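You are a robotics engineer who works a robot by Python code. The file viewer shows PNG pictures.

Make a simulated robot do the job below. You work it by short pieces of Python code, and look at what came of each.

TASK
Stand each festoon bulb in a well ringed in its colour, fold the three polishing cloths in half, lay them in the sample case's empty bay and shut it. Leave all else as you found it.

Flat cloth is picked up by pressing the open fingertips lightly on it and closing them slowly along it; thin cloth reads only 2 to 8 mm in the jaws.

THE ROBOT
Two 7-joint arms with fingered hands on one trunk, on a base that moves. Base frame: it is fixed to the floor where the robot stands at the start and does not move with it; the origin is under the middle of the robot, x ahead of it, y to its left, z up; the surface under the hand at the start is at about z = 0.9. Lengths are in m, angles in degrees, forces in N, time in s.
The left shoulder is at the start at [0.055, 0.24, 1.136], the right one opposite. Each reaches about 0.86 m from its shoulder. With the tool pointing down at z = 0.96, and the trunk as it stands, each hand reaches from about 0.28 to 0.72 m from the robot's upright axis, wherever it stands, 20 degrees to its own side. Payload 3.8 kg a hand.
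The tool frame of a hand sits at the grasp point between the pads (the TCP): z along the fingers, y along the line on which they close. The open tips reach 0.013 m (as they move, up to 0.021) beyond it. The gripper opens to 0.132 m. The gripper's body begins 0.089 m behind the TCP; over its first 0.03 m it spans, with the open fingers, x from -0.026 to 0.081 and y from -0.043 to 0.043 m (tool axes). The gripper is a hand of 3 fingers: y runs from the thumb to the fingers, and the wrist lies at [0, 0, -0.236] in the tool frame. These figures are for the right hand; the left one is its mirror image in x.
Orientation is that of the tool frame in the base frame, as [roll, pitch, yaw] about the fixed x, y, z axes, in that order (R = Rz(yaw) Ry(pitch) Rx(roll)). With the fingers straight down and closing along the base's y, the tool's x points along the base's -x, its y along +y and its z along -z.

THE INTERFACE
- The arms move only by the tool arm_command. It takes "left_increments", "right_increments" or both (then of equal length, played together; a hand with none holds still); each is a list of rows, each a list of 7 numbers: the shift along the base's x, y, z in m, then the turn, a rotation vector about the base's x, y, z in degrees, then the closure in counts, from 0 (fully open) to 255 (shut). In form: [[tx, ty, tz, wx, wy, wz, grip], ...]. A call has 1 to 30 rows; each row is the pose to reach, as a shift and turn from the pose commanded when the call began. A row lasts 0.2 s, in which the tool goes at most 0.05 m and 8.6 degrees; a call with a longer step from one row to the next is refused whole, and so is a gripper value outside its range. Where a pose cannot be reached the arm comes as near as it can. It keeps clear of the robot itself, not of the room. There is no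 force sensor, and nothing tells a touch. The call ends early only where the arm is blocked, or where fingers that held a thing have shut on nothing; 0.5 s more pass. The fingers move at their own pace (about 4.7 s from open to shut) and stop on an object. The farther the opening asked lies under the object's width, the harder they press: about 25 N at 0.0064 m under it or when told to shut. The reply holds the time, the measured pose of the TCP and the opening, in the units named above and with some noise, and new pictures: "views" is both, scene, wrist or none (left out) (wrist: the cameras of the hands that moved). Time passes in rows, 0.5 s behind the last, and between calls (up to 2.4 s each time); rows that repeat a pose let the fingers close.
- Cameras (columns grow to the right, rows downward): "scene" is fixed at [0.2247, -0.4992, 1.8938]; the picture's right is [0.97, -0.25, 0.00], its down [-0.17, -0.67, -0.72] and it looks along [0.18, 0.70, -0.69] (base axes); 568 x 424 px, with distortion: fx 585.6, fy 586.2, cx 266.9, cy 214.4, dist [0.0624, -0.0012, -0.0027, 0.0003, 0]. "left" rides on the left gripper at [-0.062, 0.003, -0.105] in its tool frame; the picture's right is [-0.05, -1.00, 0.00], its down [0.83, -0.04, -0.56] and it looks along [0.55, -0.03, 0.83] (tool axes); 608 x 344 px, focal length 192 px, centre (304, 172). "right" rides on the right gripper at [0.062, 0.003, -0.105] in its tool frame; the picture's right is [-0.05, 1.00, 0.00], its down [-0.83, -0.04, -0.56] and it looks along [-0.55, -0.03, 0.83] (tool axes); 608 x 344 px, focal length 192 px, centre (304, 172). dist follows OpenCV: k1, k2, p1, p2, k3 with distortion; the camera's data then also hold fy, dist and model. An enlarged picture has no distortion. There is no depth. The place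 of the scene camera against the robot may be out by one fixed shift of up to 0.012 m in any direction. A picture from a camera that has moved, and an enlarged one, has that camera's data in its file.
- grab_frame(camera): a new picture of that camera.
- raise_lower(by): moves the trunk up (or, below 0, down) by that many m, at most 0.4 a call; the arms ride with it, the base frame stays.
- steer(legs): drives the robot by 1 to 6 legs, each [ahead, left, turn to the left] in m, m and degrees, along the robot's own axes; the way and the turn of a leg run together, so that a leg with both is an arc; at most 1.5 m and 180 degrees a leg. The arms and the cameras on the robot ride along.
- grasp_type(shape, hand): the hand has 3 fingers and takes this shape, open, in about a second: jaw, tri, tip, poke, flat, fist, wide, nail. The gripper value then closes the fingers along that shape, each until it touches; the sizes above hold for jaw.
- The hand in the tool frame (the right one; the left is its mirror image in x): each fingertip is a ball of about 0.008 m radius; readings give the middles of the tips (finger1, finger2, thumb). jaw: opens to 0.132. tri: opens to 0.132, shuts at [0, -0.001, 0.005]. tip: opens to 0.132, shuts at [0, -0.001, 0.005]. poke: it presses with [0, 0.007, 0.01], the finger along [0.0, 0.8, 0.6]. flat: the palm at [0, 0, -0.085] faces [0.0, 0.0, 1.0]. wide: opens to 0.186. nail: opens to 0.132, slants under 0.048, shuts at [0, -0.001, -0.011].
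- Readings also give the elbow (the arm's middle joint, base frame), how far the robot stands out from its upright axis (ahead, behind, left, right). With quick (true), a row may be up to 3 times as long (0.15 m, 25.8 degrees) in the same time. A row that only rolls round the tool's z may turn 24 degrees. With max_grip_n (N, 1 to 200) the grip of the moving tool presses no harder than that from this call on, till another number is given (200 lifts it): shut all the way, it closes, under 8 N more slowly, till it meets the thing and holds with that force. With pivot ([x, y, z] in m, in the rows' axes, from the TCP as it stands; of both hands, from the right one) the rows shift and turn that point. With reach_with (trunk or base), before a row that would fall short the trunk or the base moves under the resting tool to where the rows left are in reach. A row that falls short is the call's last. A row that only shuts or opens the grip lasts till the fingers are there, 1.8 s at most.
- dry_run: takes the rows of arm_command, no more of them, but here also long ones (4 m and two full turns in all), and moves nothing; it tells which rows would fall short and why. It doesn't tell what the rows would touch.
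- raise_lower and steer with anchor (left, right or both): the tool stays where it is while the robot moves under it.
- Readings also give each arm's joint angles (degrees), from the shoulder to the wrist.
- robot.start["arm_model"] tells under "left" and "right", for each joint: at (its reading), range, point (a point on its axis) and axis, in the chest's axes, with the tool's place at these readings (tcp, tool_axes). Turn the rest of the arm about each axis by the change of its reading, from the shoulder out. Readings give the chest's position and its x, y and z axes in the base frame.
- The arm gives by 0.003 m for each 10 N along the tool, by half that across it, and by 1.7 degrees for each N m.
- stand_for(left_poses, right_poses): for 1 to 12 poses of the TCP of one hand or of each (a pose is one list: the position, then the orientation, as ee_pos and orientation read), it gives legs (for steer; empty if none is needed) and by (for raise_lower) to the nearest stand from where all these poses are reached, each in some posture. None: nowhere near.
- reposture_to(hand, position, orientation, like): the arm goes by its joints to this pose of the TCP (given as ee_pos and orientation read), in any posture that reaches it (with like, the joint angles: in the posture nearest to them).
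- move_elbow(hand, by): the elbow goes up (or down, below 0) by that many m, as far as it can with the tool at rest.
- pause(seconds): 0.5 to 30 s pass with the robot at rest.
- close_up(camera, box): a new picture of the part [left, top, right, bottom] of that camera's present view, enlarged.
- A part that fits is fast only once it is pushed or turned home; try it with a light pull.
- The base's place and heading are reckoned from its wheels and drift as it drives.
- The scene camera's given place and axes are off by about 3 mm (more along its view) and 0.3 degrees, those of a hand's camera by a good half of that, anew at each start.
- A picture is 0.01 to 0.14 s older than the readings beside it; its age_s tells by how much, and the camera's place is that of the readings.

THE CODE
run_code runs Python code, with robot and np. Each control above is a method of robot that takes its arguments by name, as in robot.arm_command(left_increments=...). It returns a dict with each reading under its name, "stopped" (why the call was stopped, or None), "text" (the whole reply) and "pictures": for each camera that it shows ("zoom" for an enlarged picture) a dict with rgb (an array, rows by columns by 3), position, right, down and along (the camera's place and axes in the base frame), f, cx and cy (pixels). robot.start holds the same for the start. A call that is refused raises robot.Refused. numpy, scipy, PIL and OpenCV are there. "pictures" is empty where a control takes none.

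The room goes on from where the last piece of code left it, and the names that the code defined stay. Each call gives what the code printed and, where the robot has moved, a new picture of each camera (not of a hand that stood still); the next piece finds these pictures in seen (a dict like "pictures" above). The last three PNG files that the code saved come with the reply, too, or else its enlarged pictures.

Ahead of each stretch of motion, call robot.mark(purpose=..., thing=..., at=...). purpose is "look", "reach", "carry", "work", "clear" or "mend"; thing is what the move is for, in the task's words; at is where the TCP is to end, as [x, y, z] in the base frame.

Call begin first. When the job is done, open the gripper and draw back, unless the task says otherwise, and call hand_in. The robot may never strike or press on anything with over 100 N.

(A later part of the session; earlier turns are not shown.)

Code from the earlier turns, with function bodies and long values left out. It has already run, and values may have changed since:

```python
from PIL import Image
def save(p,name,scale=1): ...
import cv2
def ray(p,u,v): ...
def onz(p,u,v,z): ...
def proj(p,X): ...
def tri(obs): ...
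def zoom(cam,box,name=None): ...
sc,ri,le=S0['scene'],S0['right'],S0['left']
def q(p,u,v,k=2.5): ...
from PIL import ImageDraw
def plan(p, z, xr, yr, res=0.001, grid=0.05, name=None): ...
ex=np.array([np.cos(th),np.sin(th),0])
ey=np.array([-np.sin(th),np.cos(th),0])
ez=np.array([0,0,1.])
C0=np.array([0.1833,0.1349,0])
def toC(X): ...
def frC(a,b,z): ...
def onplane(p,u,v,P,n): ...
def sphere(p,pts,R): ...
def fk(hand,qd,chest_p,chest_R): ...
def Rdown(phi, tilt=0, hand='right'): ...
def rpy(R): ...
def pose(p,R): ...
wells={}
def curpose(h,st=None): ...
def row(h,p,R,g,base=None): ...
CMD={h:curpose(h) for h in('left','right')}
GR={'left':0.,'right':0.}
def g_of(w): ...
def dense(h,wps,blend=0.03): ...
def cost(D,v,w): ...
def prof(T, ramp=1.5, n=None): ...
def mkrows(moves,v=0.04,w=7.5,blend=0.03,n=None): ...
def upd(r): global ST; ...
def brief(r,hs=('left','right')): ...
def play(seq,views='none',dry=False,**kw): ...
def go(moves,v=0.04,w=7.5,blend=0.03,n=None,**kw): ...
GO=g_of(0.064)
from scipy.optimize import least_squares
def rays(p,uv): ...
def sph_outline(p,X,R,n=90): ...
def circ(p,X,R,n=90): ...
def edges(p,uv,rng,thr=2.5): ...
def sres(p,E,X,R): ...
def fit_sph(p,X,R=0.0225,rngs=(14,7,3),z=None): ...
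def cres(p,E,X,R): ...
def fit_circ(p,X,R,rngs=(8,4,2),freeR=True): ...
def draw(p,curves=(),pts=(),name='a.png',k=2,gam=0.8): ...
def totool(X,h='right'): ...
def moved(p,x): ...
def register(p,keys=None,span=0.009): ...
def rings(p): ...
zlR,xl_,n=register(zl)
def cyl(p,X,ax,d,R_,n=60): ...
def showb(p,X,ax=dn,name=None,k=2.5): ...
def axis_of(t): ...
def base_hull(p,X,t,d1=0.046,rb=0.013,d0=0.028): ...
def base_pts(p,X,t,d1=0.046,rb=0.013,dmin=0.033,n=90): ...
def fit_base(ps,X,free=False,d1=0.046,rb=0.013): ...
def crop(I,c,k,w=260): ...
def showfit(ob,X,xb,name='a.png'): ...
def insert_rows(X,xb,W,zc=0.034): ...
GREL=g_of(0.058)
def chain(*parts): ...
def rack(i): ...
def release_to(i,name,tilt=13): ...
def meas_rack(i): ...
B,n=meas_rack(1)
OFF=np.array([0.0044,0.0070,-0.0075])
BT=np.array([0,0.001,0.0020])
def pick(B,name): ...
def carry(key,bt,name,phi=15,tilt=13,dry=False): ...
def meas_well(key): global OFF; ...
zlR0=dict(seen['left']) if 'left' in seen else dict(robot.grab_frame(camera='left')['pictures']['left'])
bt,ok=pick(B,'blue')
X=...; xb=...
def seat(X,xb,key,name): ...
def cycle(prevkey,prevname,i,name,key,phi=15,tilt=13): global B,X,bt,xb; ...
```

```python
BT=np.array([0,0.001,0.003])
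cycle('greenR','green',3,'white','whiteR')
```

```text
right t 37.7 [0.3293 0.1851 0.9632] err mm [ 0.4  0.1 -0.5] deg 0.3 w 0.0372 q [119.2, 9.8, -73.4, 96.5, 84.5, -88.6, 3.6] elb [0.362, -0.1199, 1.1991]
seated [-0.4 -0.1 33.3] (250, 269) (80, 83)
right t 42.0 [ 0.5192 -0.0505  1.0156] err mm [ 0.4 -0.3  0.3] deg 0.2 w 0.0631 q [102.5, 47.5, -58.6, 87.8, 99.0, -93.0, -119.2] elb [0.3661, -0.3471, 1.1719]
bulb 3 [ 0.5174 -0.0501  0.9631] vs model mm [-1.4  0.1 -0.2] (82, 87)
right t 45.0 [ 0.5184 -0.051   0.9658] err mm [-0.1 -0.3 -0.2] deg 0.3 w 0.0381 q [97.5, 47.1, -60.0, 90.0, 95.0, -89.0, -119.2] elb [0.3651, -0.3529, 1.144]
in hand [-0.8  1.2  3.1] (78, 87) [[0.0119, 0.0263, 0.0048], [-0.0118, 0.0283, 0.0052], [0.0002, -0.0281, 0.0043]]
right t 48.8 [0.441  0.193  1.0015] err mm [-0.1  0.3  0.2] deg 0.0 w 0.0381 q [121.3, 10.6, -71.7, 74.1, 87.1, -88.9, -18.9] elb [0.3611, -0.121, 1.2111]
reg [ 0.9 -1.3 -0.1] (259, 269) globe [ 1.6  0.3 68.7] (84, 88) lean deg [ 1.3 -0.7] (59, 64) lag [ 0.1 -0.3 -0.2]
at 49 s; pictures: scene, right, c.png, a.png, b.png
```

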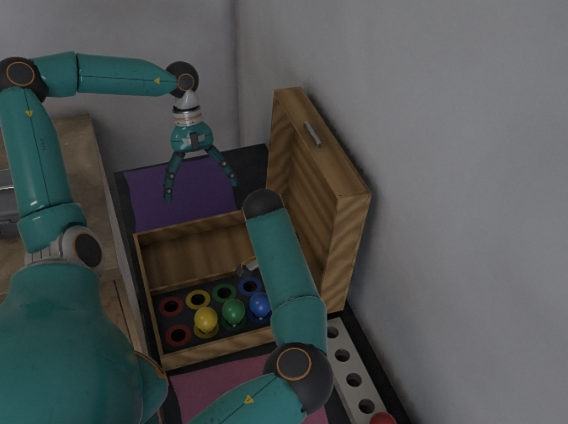

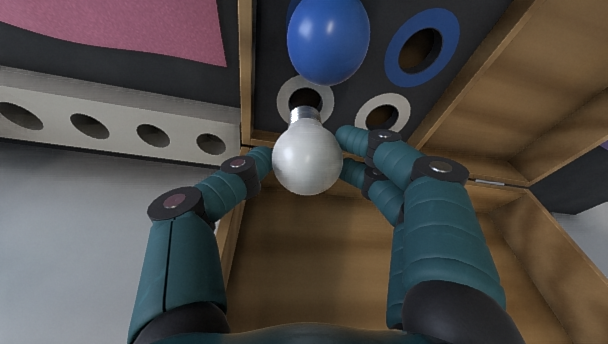

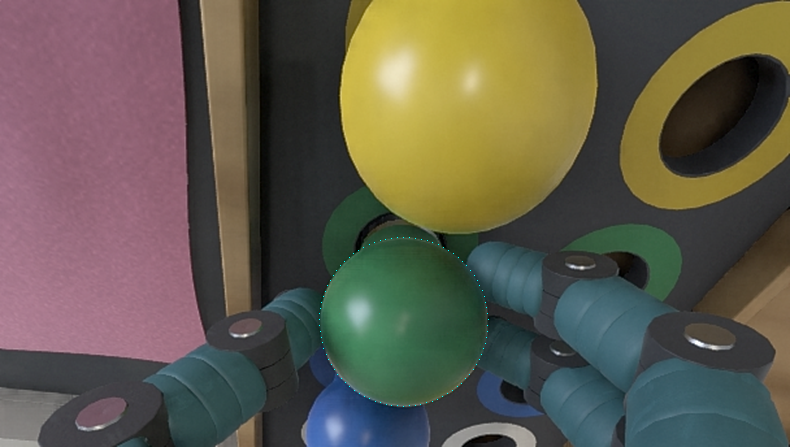

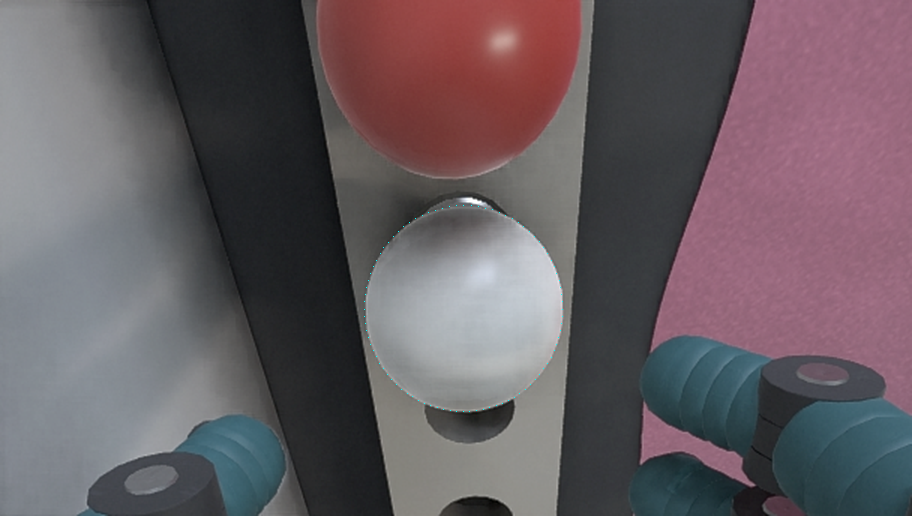

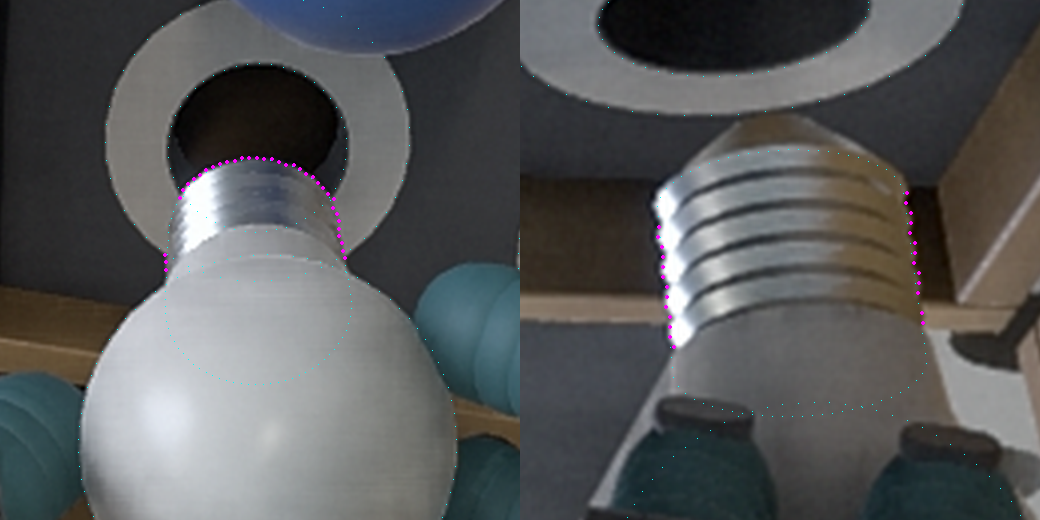

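```python
OFF=np.array([0.0055,0.0070,-0.0075])
for key in('redR','redL','whiteL','blueL'):
  for tl in(13,8):
    for z in(0.035,0.13):
        d=robot.dry_run(right_increments=[row('right',wells[key]+[0,0,z]-OFF,Rdown(15,tl),255,base=CMD['right'])]);print(key,tl,z,d['text'].split('\n')[0][:200])
```

```text
redR 13 0.035 every row is in reach
redR 13 0.13 every row is in reach
redR 8 0.035 every row is in reach
redR 8 0.13 every row is in reach
redL 13 0.035 every row is in reach
redL 13 0.13 every row is in reach
redL 8 0.035 every row is in reach
redL 8 0.13 every row is in reach
whiteL 13 0.035 every row is in reach
whiteL 13 0.13 every row is in reach
whiteL 8 0.035 every row is in reach
whiteL 8 0.13 every row is in reach
blueL 13 0.035 every row is in reach
blueL 13 0.13 every row is in reach
blueL 8 0.035 every row is in reach
blueL 8 0.13 every row is in reach
at 49 s; pictures: scene
```

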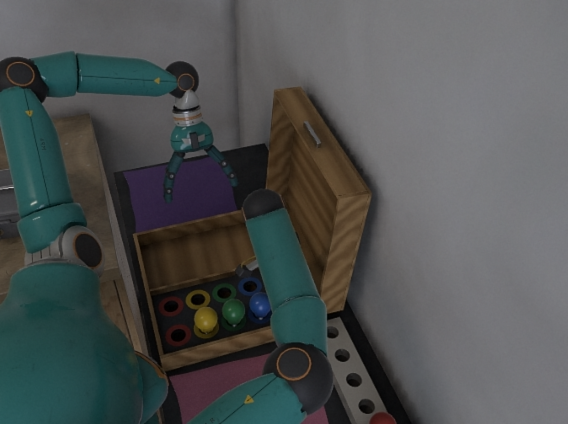

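```python
cycle('whiteR','white',4,'red','redR',tilt=9)
```

```text
right t 50.3 [0.4388 0.1925 0.9663] err mm [ 0.2 -0.5  0.1] deg 0.1 w 0.0381 q [118.0, 10.0, -73.7, 76.0, 84.4, -86.6, -17.2] elb [0.365, -0.1221, 1.1909]
seated [-1.   0.1 34. ] (175, 177) (82, 88)
right t 54.7 [ 0.5214 -0.1045  1.0149] err mm [-0.7 -0.3 -0.4] deg 0.2 w 0.0631 q [101.4, 53.3, -59.0, 90.2, 98.8, -95.7, -122.8] elb [0.3529, -0.3768, 1.177]
bulb 4 [ 0.5204 -0.1029  0.9614] vs model mm [-1.7  1.3 -1.9] (70, 89)
right t 57.8 [ 0.5215 -0.1033  0.9644] err mm [ 0. -0. -0.] deg 0.2 w 0.0376 q [97.3, 53.0, -61.7, 92.3, 95.5, -90.6, -122.6] elb [0.3519, -0.3822, 1.154]
in hand [0.4 1.2 1. ] (72, 76) [[0.0116, 0.0256, 0.0054], [-0.0122, 0.0265, 0.005], [-0.0001, -0.0264, 0.0037]]
right t 61.6 [0.2168 0.1797 0.9992] err mm [-0.2  0.3 -0.3] deg 0.2 w 0.0372 q [132.5, 7.2, -72.0, 105.0, 99.1, -85.0, 18.4] elb [0.3312, -0.0889, 1.2641]
reg [-1.2 -1.5  0.2] (282, 309) globe [-1.1  1.  68.2] (76, 80) lean deg [1.5 0.4] (63, 64) lag [ 0.2 -0.3  0.3]
at 62 s; pictures: scene, right, c.png, a.png, b.png
```

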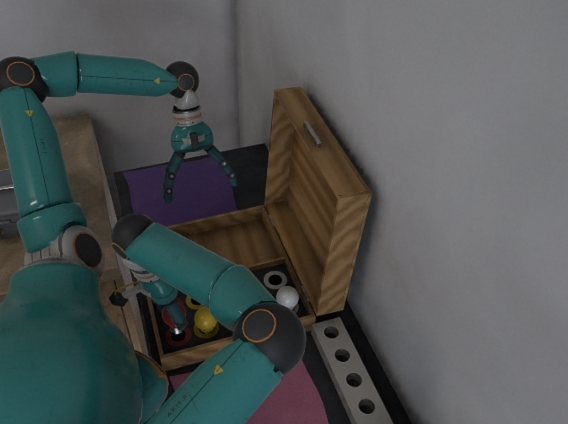

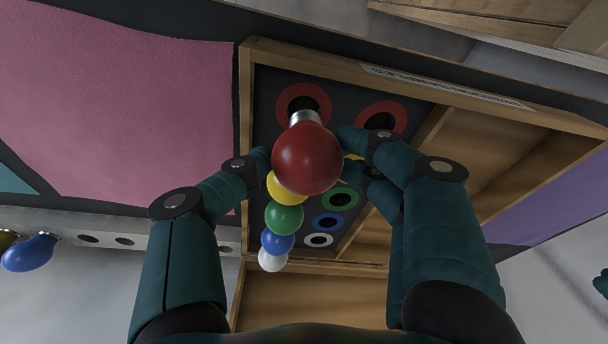

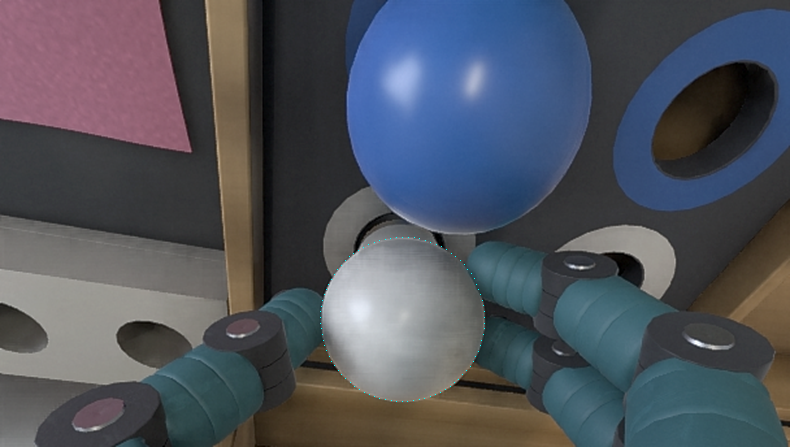

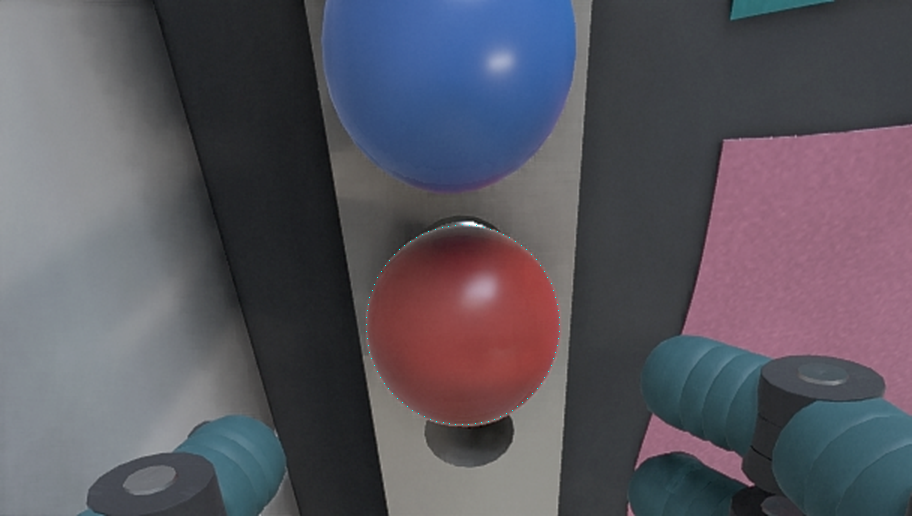

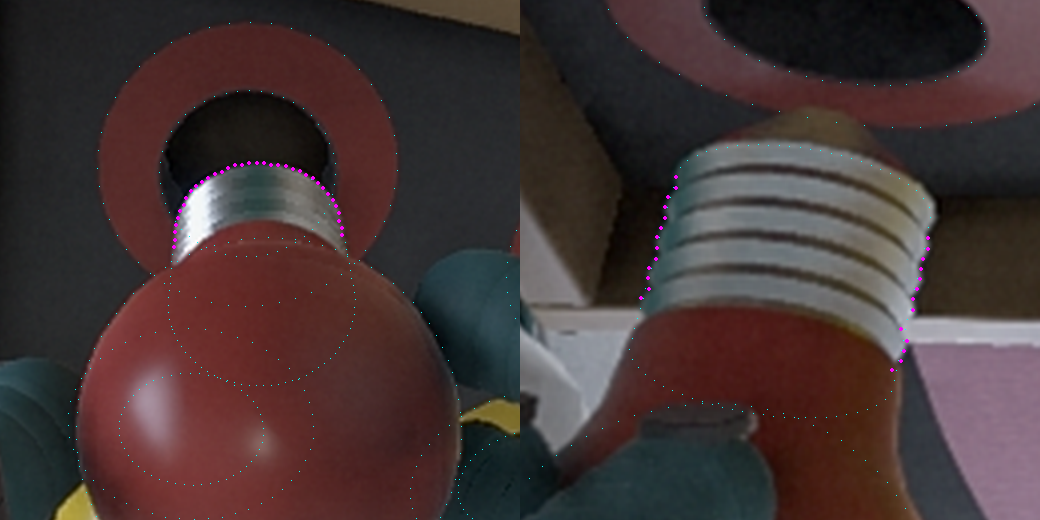

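```python
zlab=zoom('right',[345,50,545,125])
cycle('redR','red',5,'blue','blueL',phi=25,tilt=13)
Image.fromarray(zlab['rgb']).rotate(180).resize((1216,688),Image.LANCZOS).save('c.png')
```

```text
right t 63.1 [0.2174 0.1786 0.9643] err mm [ 0.3  0.3 -0.2] deg 0.1 w 0.0372 q [130.9, 6.1, -76.1, 106.4, 95.9, -81.6, 20.0] elb [0.3351, -0.085, 1.249]
seated [-0.4  0.1 33.2] (191, 199) (85, 87)
right t 67.8 [ 0.5253 -0.1581  1.0147] err mm [-0.1  0.1 -0.6] deg 0.1 w 0.0629 q [97.8, 61.8, -57.9, 90.9, 102.9, -93.0, -130.5] elb [0.3269, -0.421, 1.1771]
bulb 5 [ 0.5234 -0.1566  0.9618] vs model mm [-2.   1.6 -1.5] (71, 86)
right t 70.7 [ 0.5249 -0.1571  0.9644] err mm [ 0.4  0.1 -0.3] deg 0.2 w 0.0374 q [94.0, 61.8, -60.6, 93.3, 100.1, -87.6, -130.6] elb [0.325, -0.426, 1.156]
in hand [-0.   1.8  1.5] (78, 88) [[0.0123, 0.0262, 0.0048], [-0.0115, 0.0285, 0.0049], [0.0004, -0.0269, 0.0047]]
right t 74.6 [0.3805 0.2634 0.9996] err mm [-0.5  1.  -0.4] deg 0.2 w 0.0376 q [127.7, 0.3, -74.1, 67.7, 91.5, -84.2, -23.3] elb [0.328, -0.062, 1.2248]
reg [-0.7 -1.3  0.1] (262, 272) globe [-0.7  0.4 69.1] (72, 84) lean deg [1.5 0.9] (46, 48) lag [ 0.5 -1.   0.4]
at 75 s; pictures: scene, right, a.png, b.png, c.png
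```

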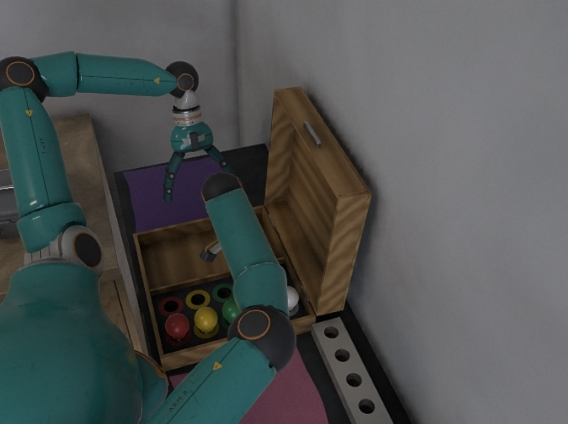

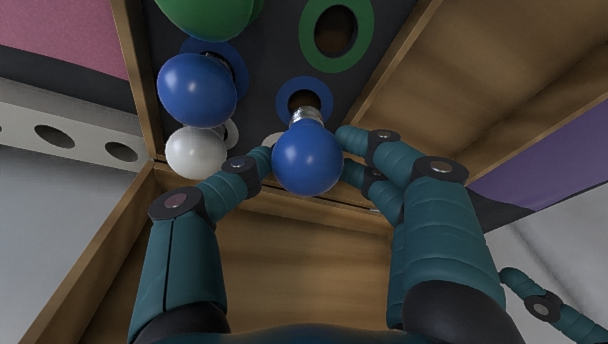

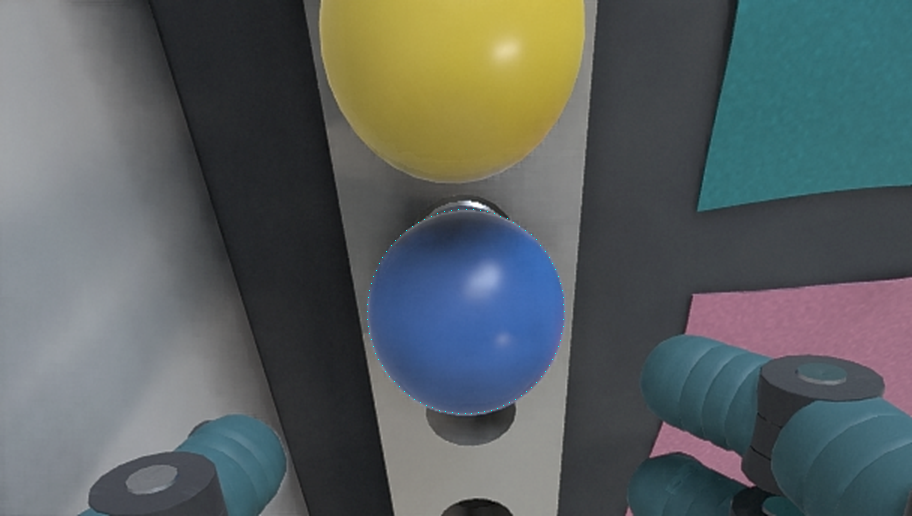

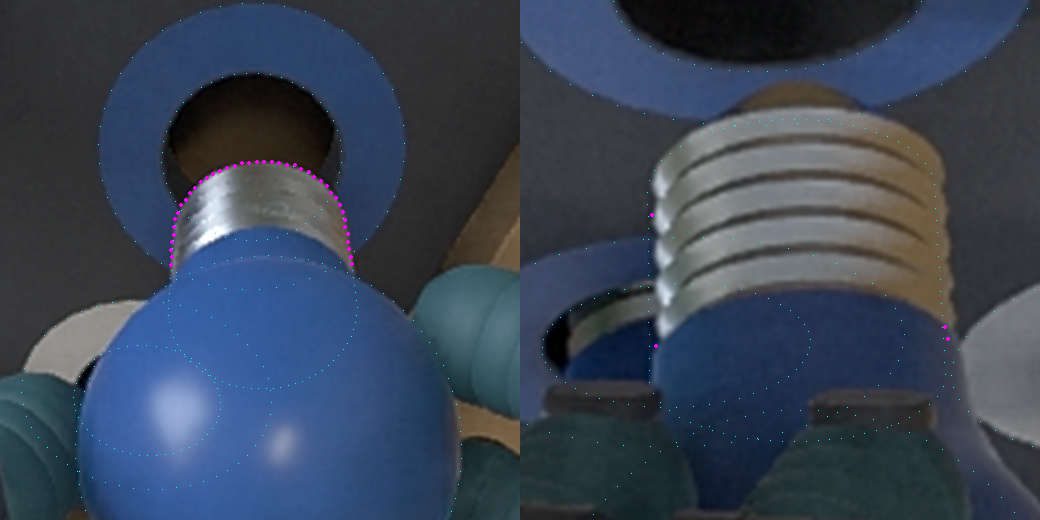

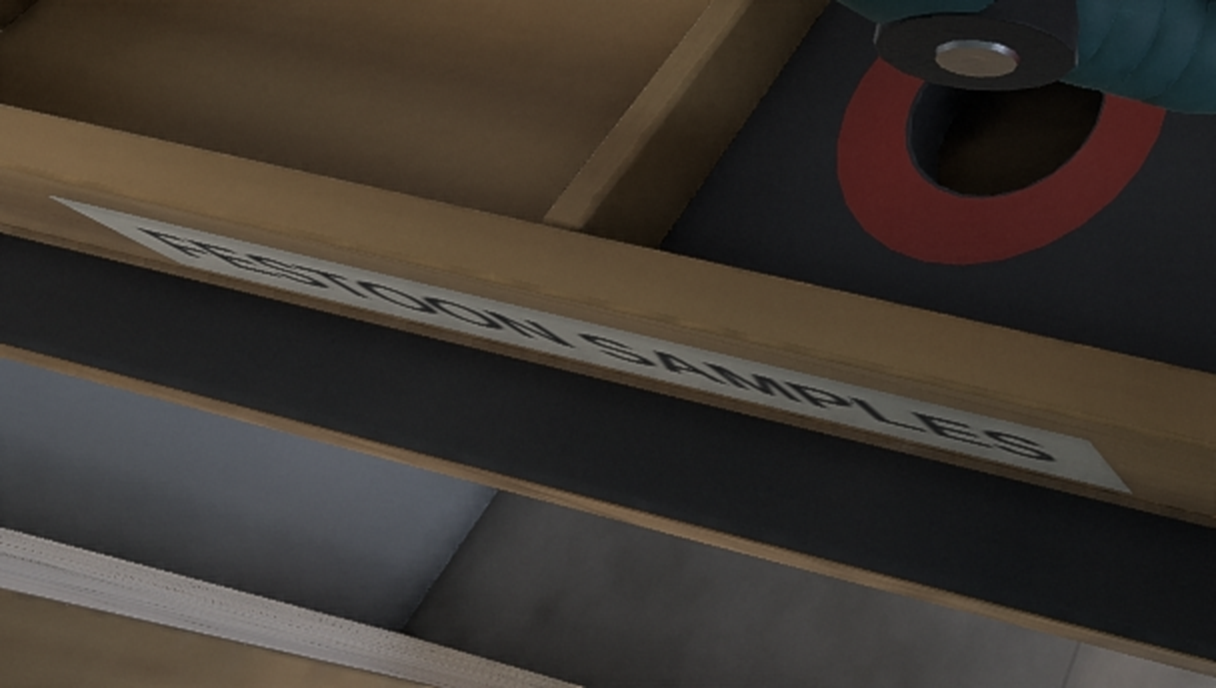

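```python
GREL=g_of(0.054);OFF=np.array([0.005,0.007,-0.0075])
def rack(i): return np.array([0.509,0.1118,0.9625])-ey*0.0538*i-ex*0.0003*i
cycle('blueL','blue',6,'yellow','yellowL',phi=25,tilt=12)
```

```text
right t 76.2 [0.3802 0.2626 0.9641] err mm [-0.3  0.5  0. ] deg 0.2 w 0.0376 q [125.7, -0.2, -77.6, 69.5, 90.3, -80.8, -21.5] elb [0.3319, -0.0619, 1.2089]
seated [-0.8 -0.2 33.4] (226, 230) (81, 85)
right t 80.8 [ 0.527  -0.2113  1.014 ] err mm [ 0.2 -0.8 -0.5] deg 0.3 w 0.0627 q [97.4, 68.5, -59.6, 90.9, 105.0, -92.8, -136.8] elb [0.305, -0.4481, 1.185]
bulb 6 [ 0.5263 -0.2103  0.962 ] vs model mm [-0.5  0.2 -0.5] (72, 85)
right t 83.8 [ 0.5273 -0.2104  0.9648] err mm [-0.   0.5 -0.1] deg 0.3 w 0.0374 q [93.0, 68.1, -62.0, 92.7, 102.2, -87.1, -137.2] elb [0.3031, -0.452, 1.1658]
in hand [0.4 1.5 1.7] (75, 89) [[0.0119, 0.0271, 0.0041], [-0.0126, 0.0263, 0.0049], [-0.0006, -0.0281, 0.0039]]
right t 88.1 [0.2697 0.2567 1.0002] err mm [ 0.3  0.7 -0.1] deg 0.2 w 0.0376 q [135.3, 0.2, -75.2, 84.2, 97.9, -81.7, -5.0] elb [0.311, -0.0519, 1.2589]
reg [0. 0. 0.] (135, 153) globe [-0.1  1.3 68.7] (80, 86) lean deg [ 0.5 -1.1] (60, 61) lag [-0.3 -0.7  0.1]
at 88 s; pictures: scene, right, c.png, a.png, b.png
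```

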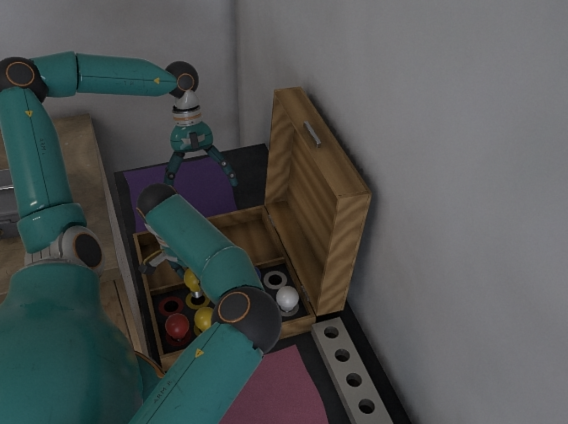

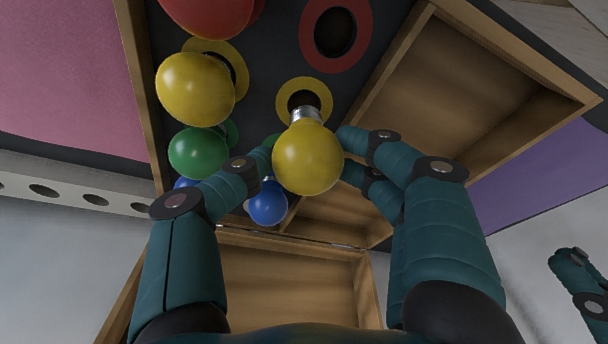

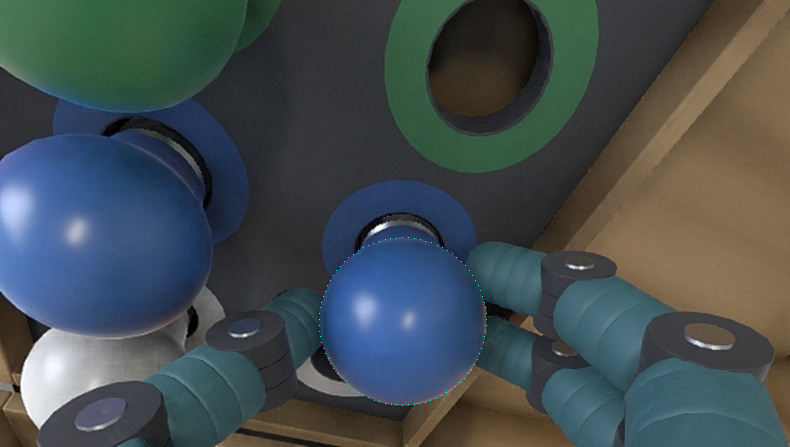

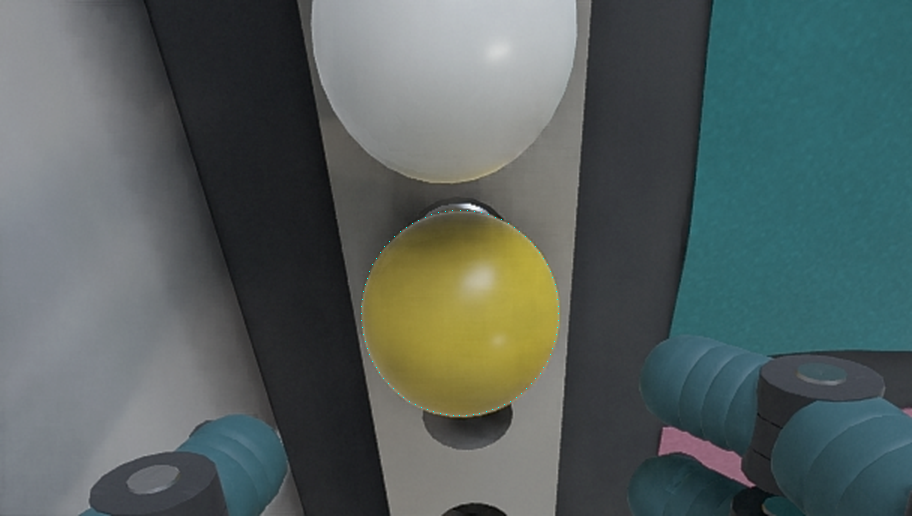

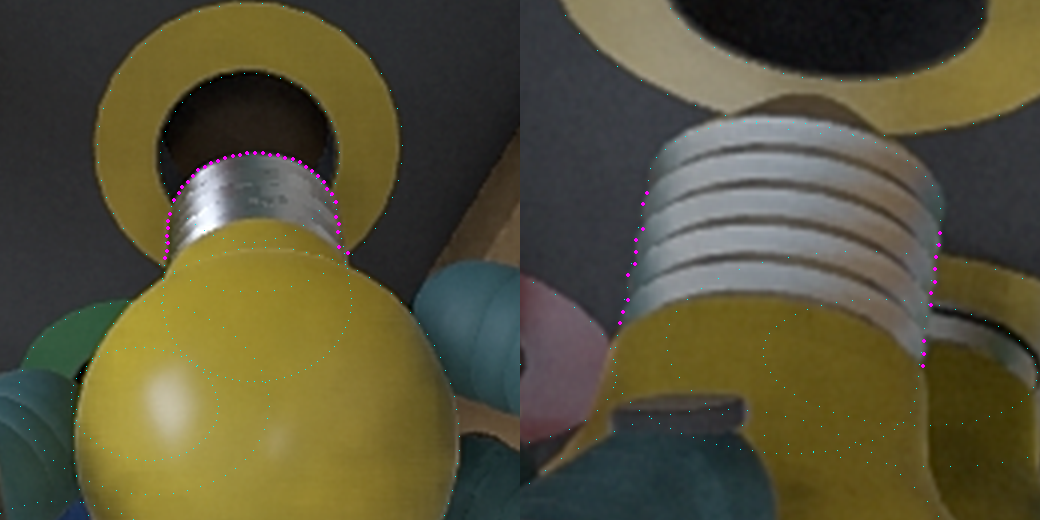

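```python
_ls=least_squares
from scipy.optimize import least_squares as _ls0
def least_squares(f,x0,**k):
    x0=np.array(x0,float)
    if np.linalg.norm(x0)<1e-6: x0=x0+2e-4
    return _ls0(f,x0,**k)
X,xb=meas_well('yellowL')
cycle('yellowL','yellow',7,'white','whiteL',phi=25,tilt=14)
```

```text
reg [-0.5 -0.9  0.2] (267, 283) globe [-0.3  1.2 69.3] (79, 86) lean deg [ 0.8 -0.7] (52, 63) lag [-0.3 -0.7  0.1]
right t 89.6 [0.2697 0.256  0.9636] err mm [ 0.3  0.3 -0.8] deg 0.3 w 0.0376 q [132.2, -1.3, -78.3, 85.6, 94.6, -79.1, -3.2] elb [0.3158, -0.0491, 1.2389]
seated [-0.3  0.3 32.9] (291, 314) (86, 88)
right t 94.7 [ 0.5294 -0.2641  1.0144] err mm [-0.4  0.1 -0.1] deg 0.2 w 0.0634 q [96.1, 74.6, -61.4, 87.9, 108.4, -91.7, -145.7] elb [0.2803, -0.4718, 1.1919]
bulb 7 [ 0.5297 -0.2645  0.9632] vs model mm [-0.  -0.3  0.7] (77, 83)
right t 97.8 [ 0.5306 -0.265   0.9658] err mm [-0.2  0.2 -0.4] deg 0.3 w 0.0381 q [92.5, 74.5, -64.5, 89.6, 106.7, -85.4, -146.6] elb [0.2779, -0.4762, 1.177]
in hand [-0.6  1.   3.1] (75, 87) [[0.0121, 0.0266, 0.006], [-0.0125, 0.0269, 0.0056], [-0.0001, -0.0282, 0.0032]]
right t 102.2 [0.4369 0.2665 1.0011] err mm [ 0.4  0.4 -0.3] deg 0.3 w 0.0376 q [129.1, -1.1, -78.3, 55.0, 95.5, -80.8, -34.4] elb [0.3219, -0.053, 1.227]
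reg [1.5 0.7 0.6] (136, 139) globe [ 2.   1.  68.3] (82, 87) lean deg [-0.3 -0.8] (61, 62) lag [-0.4 -0.4  0.3]
at 102 s; pictures: scene, right, c.png, a.png, b.png
```

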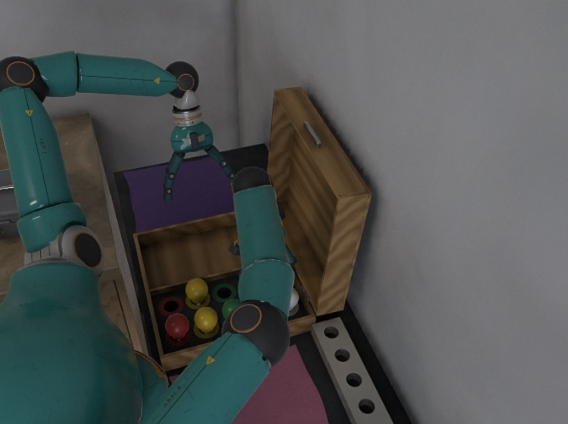

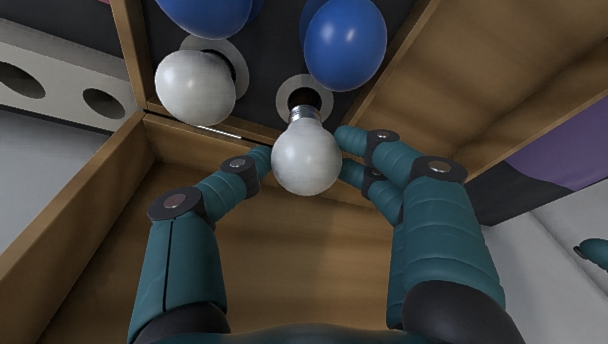

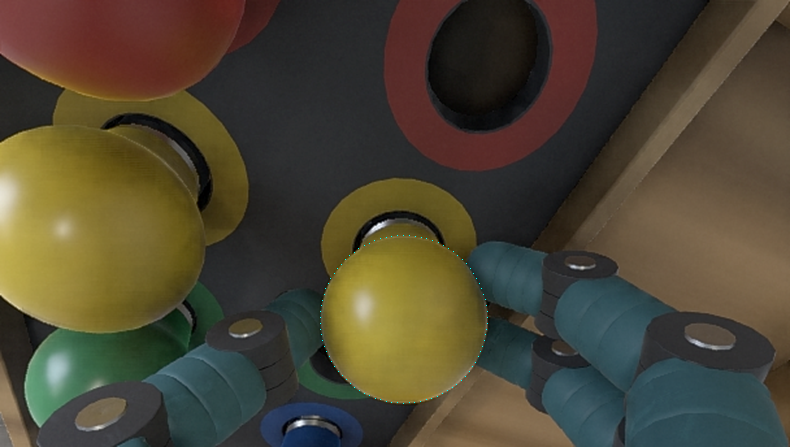

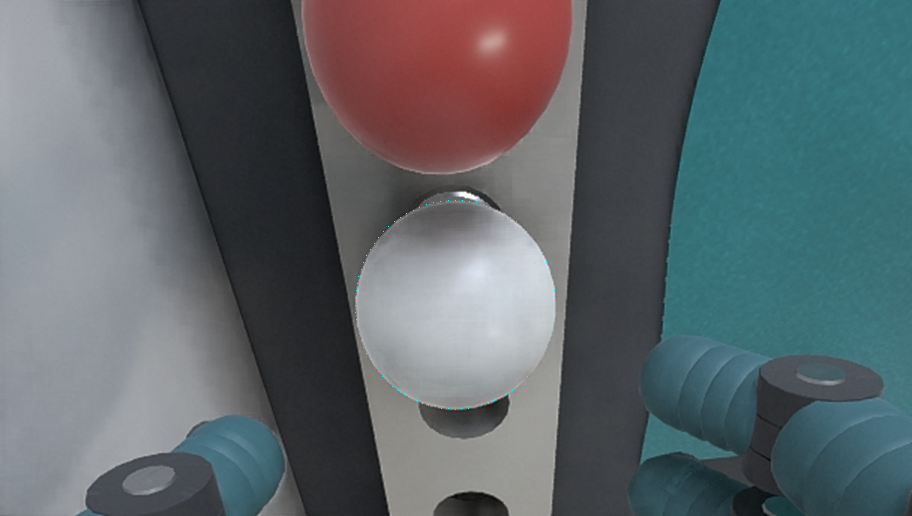

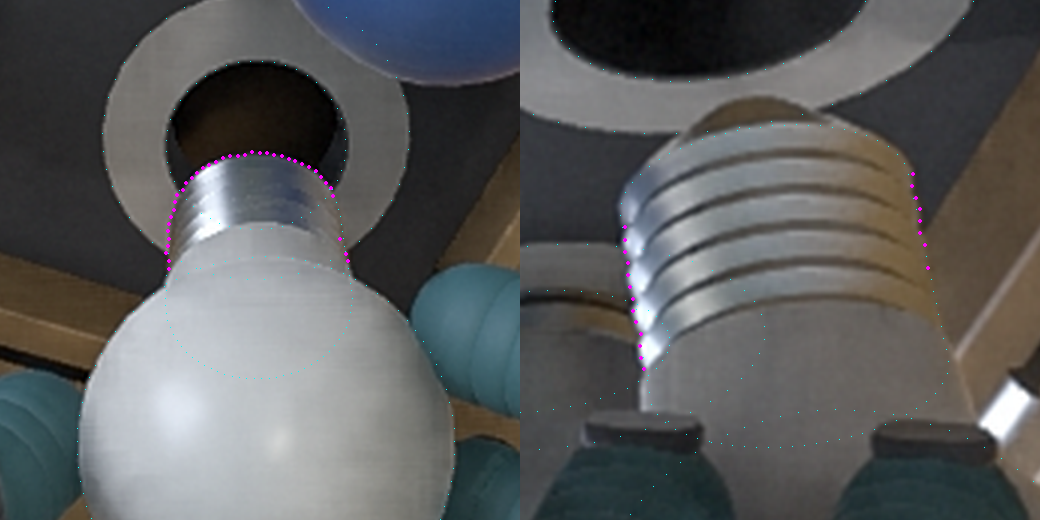

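```python
def release_to(i,name,tilt=13):
    p0,R=CMD['right']
    robot.mark(purpose='clear',thing='festoon bulb',at=(p0+[0,0,.045]).tolist())
    Rg=Rdown(PHR,tilt);H=rack(i)+[0,0,0.052]
    up=[(p0,R,GREL),(p0+[0,0,.008],R,GREL),(p0+[0,0,.024],R,GREL)]
    f=0.3;mid=np.array([min(0.425,p0[0]+(H[0]-p0[0])*f),p0[1]+(H[1]-p0[1])*f,1.045])
    seq=chain(up,([(p0+[0,0,.065],R),(mid,Rdown(25+(PHR-25)*f,tilt),GO),(H+[0,0,.015],Rg,GO),(H,Rg,GO)],dict(v=0.045,w=8)))
    robot.mark(purpose='reach',thing=name+' festoon bulb',at=(rack(i)+[0,0,.003]).tolist())
    return play(seq)
def carry(key,bt,name,phi=15,tilt=13,dry=False):
    p0,Rg=CMD['right'];W=wells[key];Rw=Rdown(phi,tilt)
    Ph=W+[0,0,0.068]-OFF-Rw@bt
    up=[(p0+[0,0,dz],Rg,255) for dz in(0.004,0.013,0.028)]
    zt=1.062
    seq=chain(up,([(np.r_[p0[:2],zt-0.01],Rg),(np.r_[Ph[:2],zt+.003],Rw),(Ph,Rw)],dict(v=0.045,w=8)))
    d=robot.dry_run(right_increments=[row('right',*x,base=CMD['right']) for x in seq['right'][:30]])
    if dry or 'every row' not in d['text']: print(d['text']);return False
    robot.mark(purpose='carry',thing=name+' festoon bulb',at=(Ph-[0,0,.034]).tolist())
    play(seq);return True
PHR=65
cycle('whiteL','white',8,'red','redL',phi=25,tilt=9)
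```

```text
right t 103.7 [0.4343 0.2663 0.9662] err mm [-0.6  0.5 -0.2] deg 0.3 w 0.0374 q [125.8, -1.7, -80.0, 57.2, 92.9, -78.3, -32.3] elb [0.327, -0.0549, 1.2081]
seated [-0.9 -0.3 34.3] (107, 107) (82, 88)
right t 108.8 [ 0.5328 -0.3181  1.014 ] err mm [ 0.1 -0.1 -0.5] deg 0.3 w 0.0634 q [100.0, 80.7, -69.0, 89.5, 106.1, -88.7, -125.4] elb [0.2561, -0.4881, 1.2118]
bulb 8 [ 0.5322 -0.3174  0.9627] vs model mm [-0.5  0.5  0.2] (77, 88)
right t 111.9 [ 0.5325 -0.3185  0.9653] err mm [-0.5 -0.3 -0.4] deg 0.3 w 0.0381 q [94.6, 80.3, -69.6, 91.6, 103.5, -83.0, -125.2] elb [0.2549, -0.4919, 1.1941]
in hand [-1.   1.3  2. ] (76, 90) [[0.0119, 0.0265, 0.0054], [-0.0116, 0.0273, 0.005], [-0.0002, -0.0267, 0.0042]]
right t 116.7 [0.2116 0.2526 0.9996] err mm [-0.4  0.6 -0.7] deg 0.1 w 0.0372 q [141.1, -1.4, -76.4, 88.0, 105.3, -77.7, 0.4] elb [0.289, -0.039, 1.284]
reg [-1.2 -1.6  0. ] (253, 270) globe [-1.6  0.7 67.4] (69, 85) lean deg [ 2.  -0.1] (63, 64) lag [ 0.4 -0.6  0.7]
at 117 s; pictures: scene, right, c.png, a.png, b.png
```

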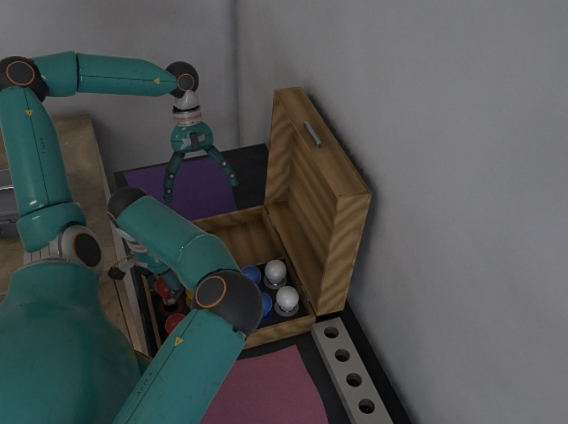

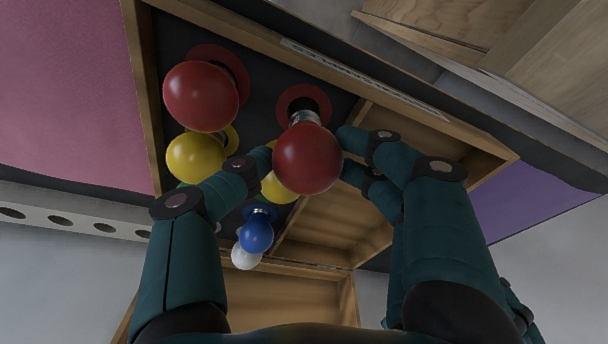

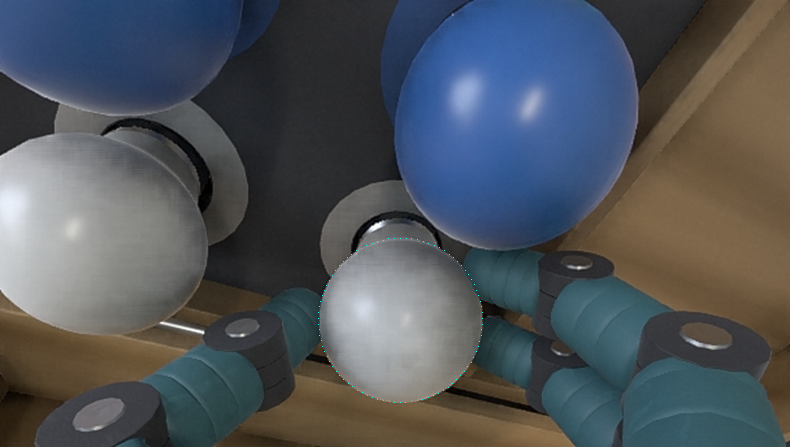

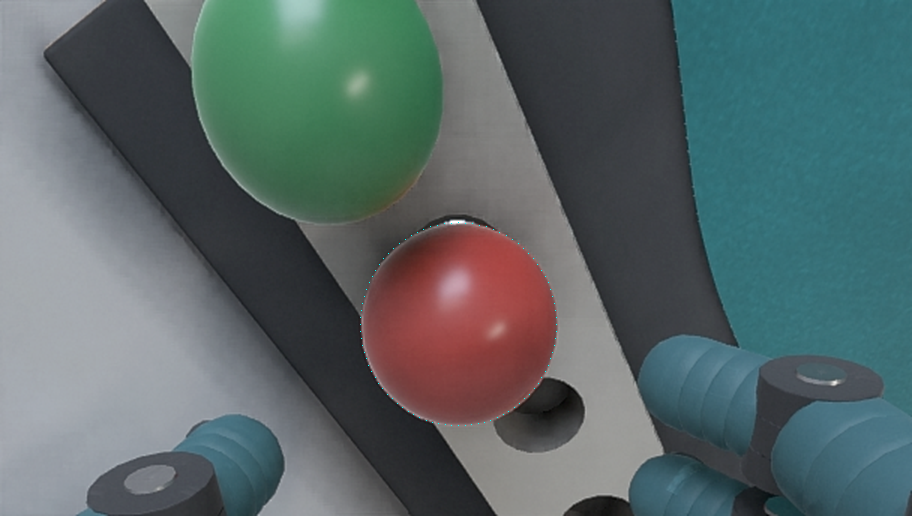

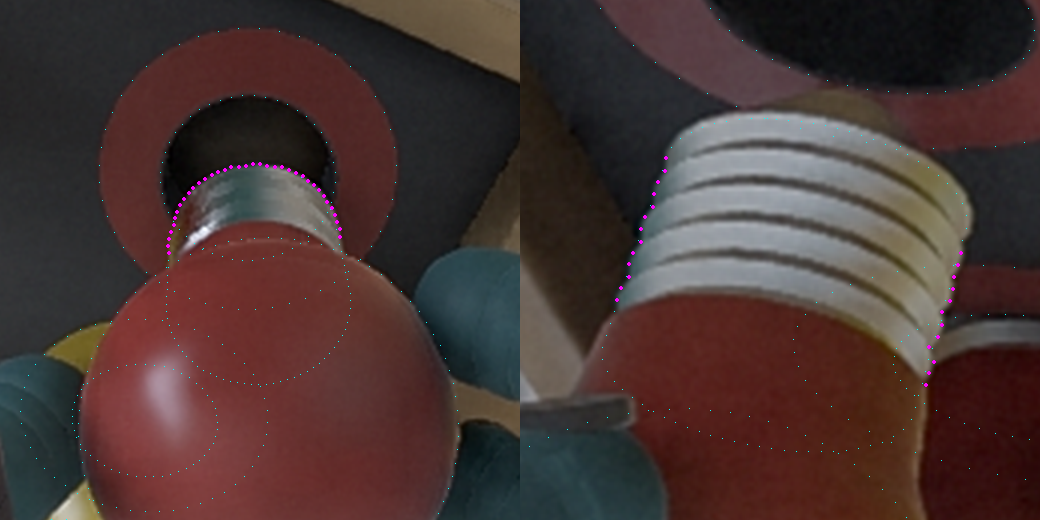

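```python
PHR=35
_pick=pick
def pick(B,name):
    global viewTeal
    viewTeal=robot.grab_frame(camera='right')['pictures']['right'];return _pick(B,name)
cycle('redL','red',9,'green','greenL',phi=23,tilt=12)
```

```text
right t 118.2 [0.2115 0.252  0.9658] err mm [-0.6  0.2 -0.2] deg 0.1 w 0.0372 q [138.5, -3.1, -79.4, 89.2, 102.2, -74.9, 2.3] elb [0.2931, -0.0339, 1.2669]
seated [-1.8  0.4 34.1] (159, 165) (80, 88)
right t 123.8 [ 0.5353 -0.3717  1.0142] err mm [-0.4 -0.  -0.3] deg 0.3 w 0.0636 q [103.5, 89.2, -77.0, 91.8, 106.4, -80.3, -102.0] elb [0.218, -0.509, 1.2269]
bulb 9 [ 0.535  -0.3702  0.9617] vs model mm [-0.7  1.5 -0.8] (79, 86)
right t 126.9 [ 0.5353 -0.3716  0.9646] err mm [ 0.2 -0.3 -0.1] deg 0.2 w 0.0374 q [97.9, 88.7, -77.9, 93.9, 104.2, -73.8, -101.9] elb [0.219, -0.512, 1.212]
in hand [-0.1  2.4  2.2] (74, 89) [[0.0117, 0.0255, 0.0046], [-0.0123, 0.0273, 0.0051], [0.0001, -0.0252, 0.0036]]
right t 131.8 [0.3249 0.2582 1.0002] err mm [-0.4 -0.1 -0.4] deg 0.2 w 0.0374 q [135.5, 1.8, -80.4, 76.8, 101.3, -78.3, -13.0] elb [0.313, -0.0589, 1.265]
reg [2.4 0.7 1.5] (162, 183) globe [ 0.7  0.2 69.2] (75, 85) lean deg [-0.5 -1.8] (68, 69) lag [0.4 0.1 0.4]
at 132 s; pictures: scene, right, c.png, a.png, b.png
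```

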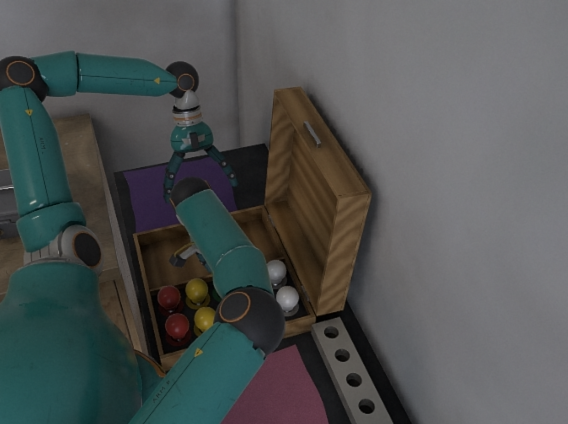

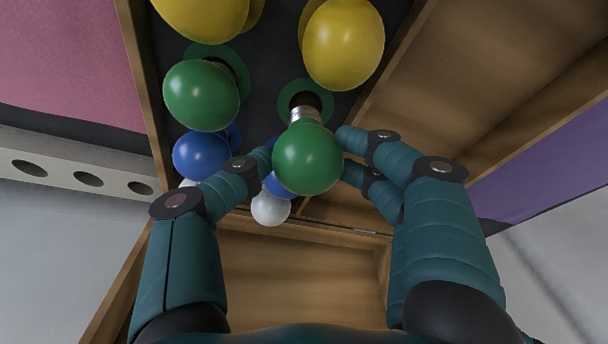

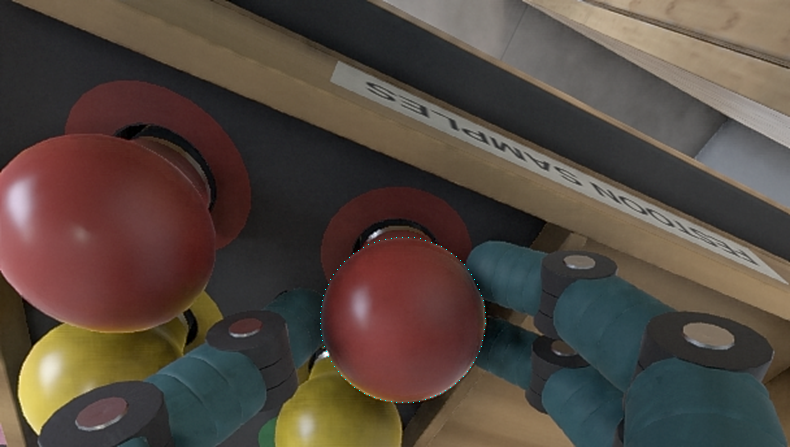

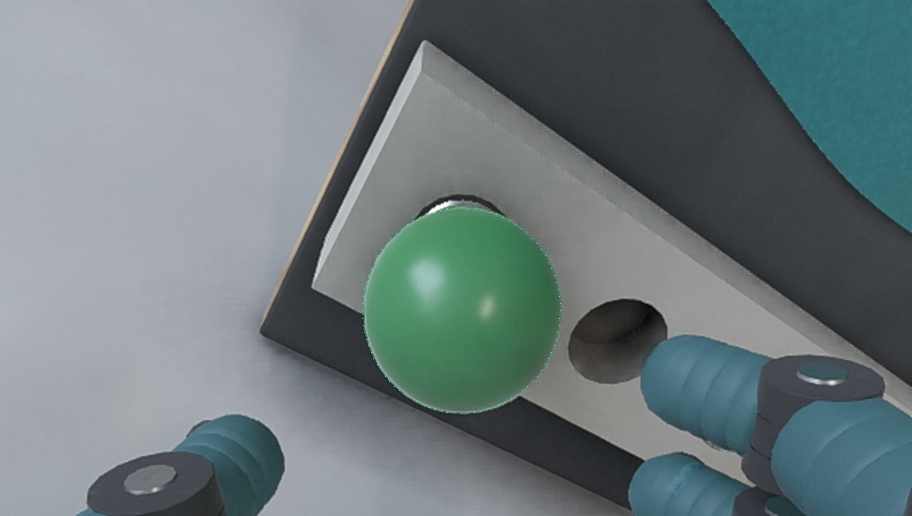

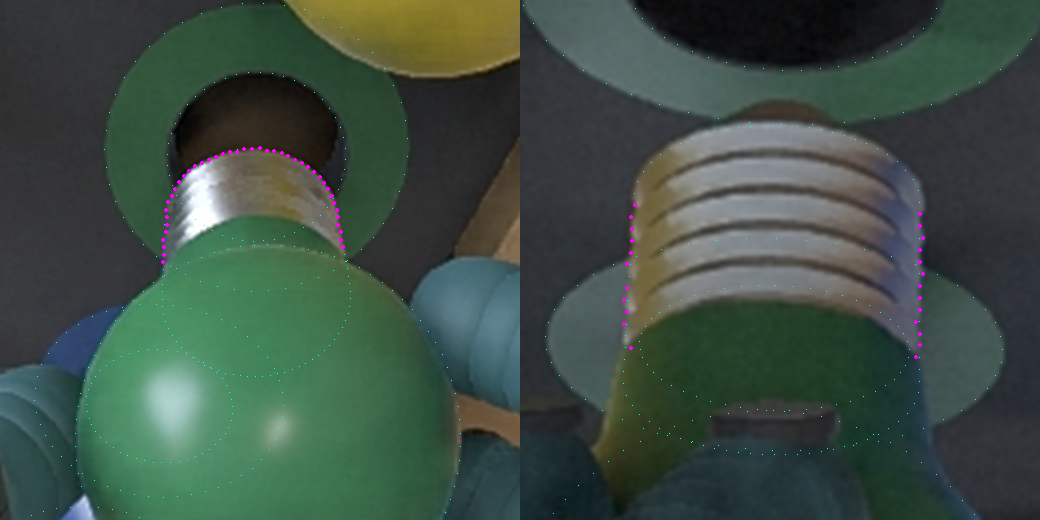

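```python
print(seat(X,xb,'greenL','green'))
def planC(p,z,ar,br,res=0.001,grid=0.05,name=None,gam=0.75):
    A,Bb=np.meshgrid(np.arange(ar[1],ar[0],-res),np.arange(br[1],br[0],-res),indexing='ij')
    P=C0+A.ravel()[:,None]*ex+Bb.ravel()[:,None]*ey+z*ez
    uv=proj(p,P);dep=(P-p['position'])@np.asarray(p['along']);uv[dep<0.01]=-99
    im=cv2.remap(np.asarray(p['rgb']).astype(np.uint8),uv[:,0].reshape(A.shape).astype(np.float32),uv[:,1].reshape(A.shape).astype(np.float32),cv2.INTER_CUBIC)
    I=Image.fromarray((255*(im/255.)**gam).astype(np.uint8));d=ImageDraw.Draw(I,'RGBA')
    if grid:
        for x in np.arange(np.ceil(ar[0]/grid)*grid,ar[1],grid):
            r=(ar[1]-x)/res;d.line([(0,r),(I.width,r)],fill=(255,255,255,60));d.text((2,r),'%.2f'%x,fill=(255,255,0))
        for y in np.arange(np.ceil(br[0]/grid)*grid,br[1],grid):
            c=(br[1]-y)/res;d.line([(c,0),(c,I.height)],fill=(255,255,255,60));d.text((c+1,2),'%.2f'%y,fill=(255,255,0))
    if name:I.save(name)
    return I
T=Image.new('RGB',(1350,1000))
T.paste(planC(le,0.897,(-0.06,0.44),(-0.65,0.70)),(0,0));T.paste(planC(moved(viewTeal,np.r_[OFF,0,0,0]),0.897,(-0.06,0.44),(-0.65,0.70)),(0,500));T.save('a.png')
T=Image.new('RGB',(1350,1000))
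T.paste(planC(sc,0.897,(-0.06,0.44),(-0.65,0.70)),(0,0));T.paste(planC(moved(ri,np.r_[OFF,0,0,0]),0.897,(-0.06,0.44),(-0.65,0.70)),(0,500));T.save('b.png')
save(robot.grab_frame(camera='left')['pictures']['left'],'c.png',2.5)
```

```text
right t 133.2 [0.3243 0.2587 0.9644] err mm [-0.3 -0.4 -0.3] deg 0.1 w 0.0374 q [132.5, 0.3, -82.8, 77.7, 98.3, -75.7, -11.3] elb [0.3181, -0.0561, 1.246]
seated [-1.1 -0.  34.2] (160, 166) (80, 84)
True
at 133 s; pictures: scene, right, a.png, b.png, c.png
```

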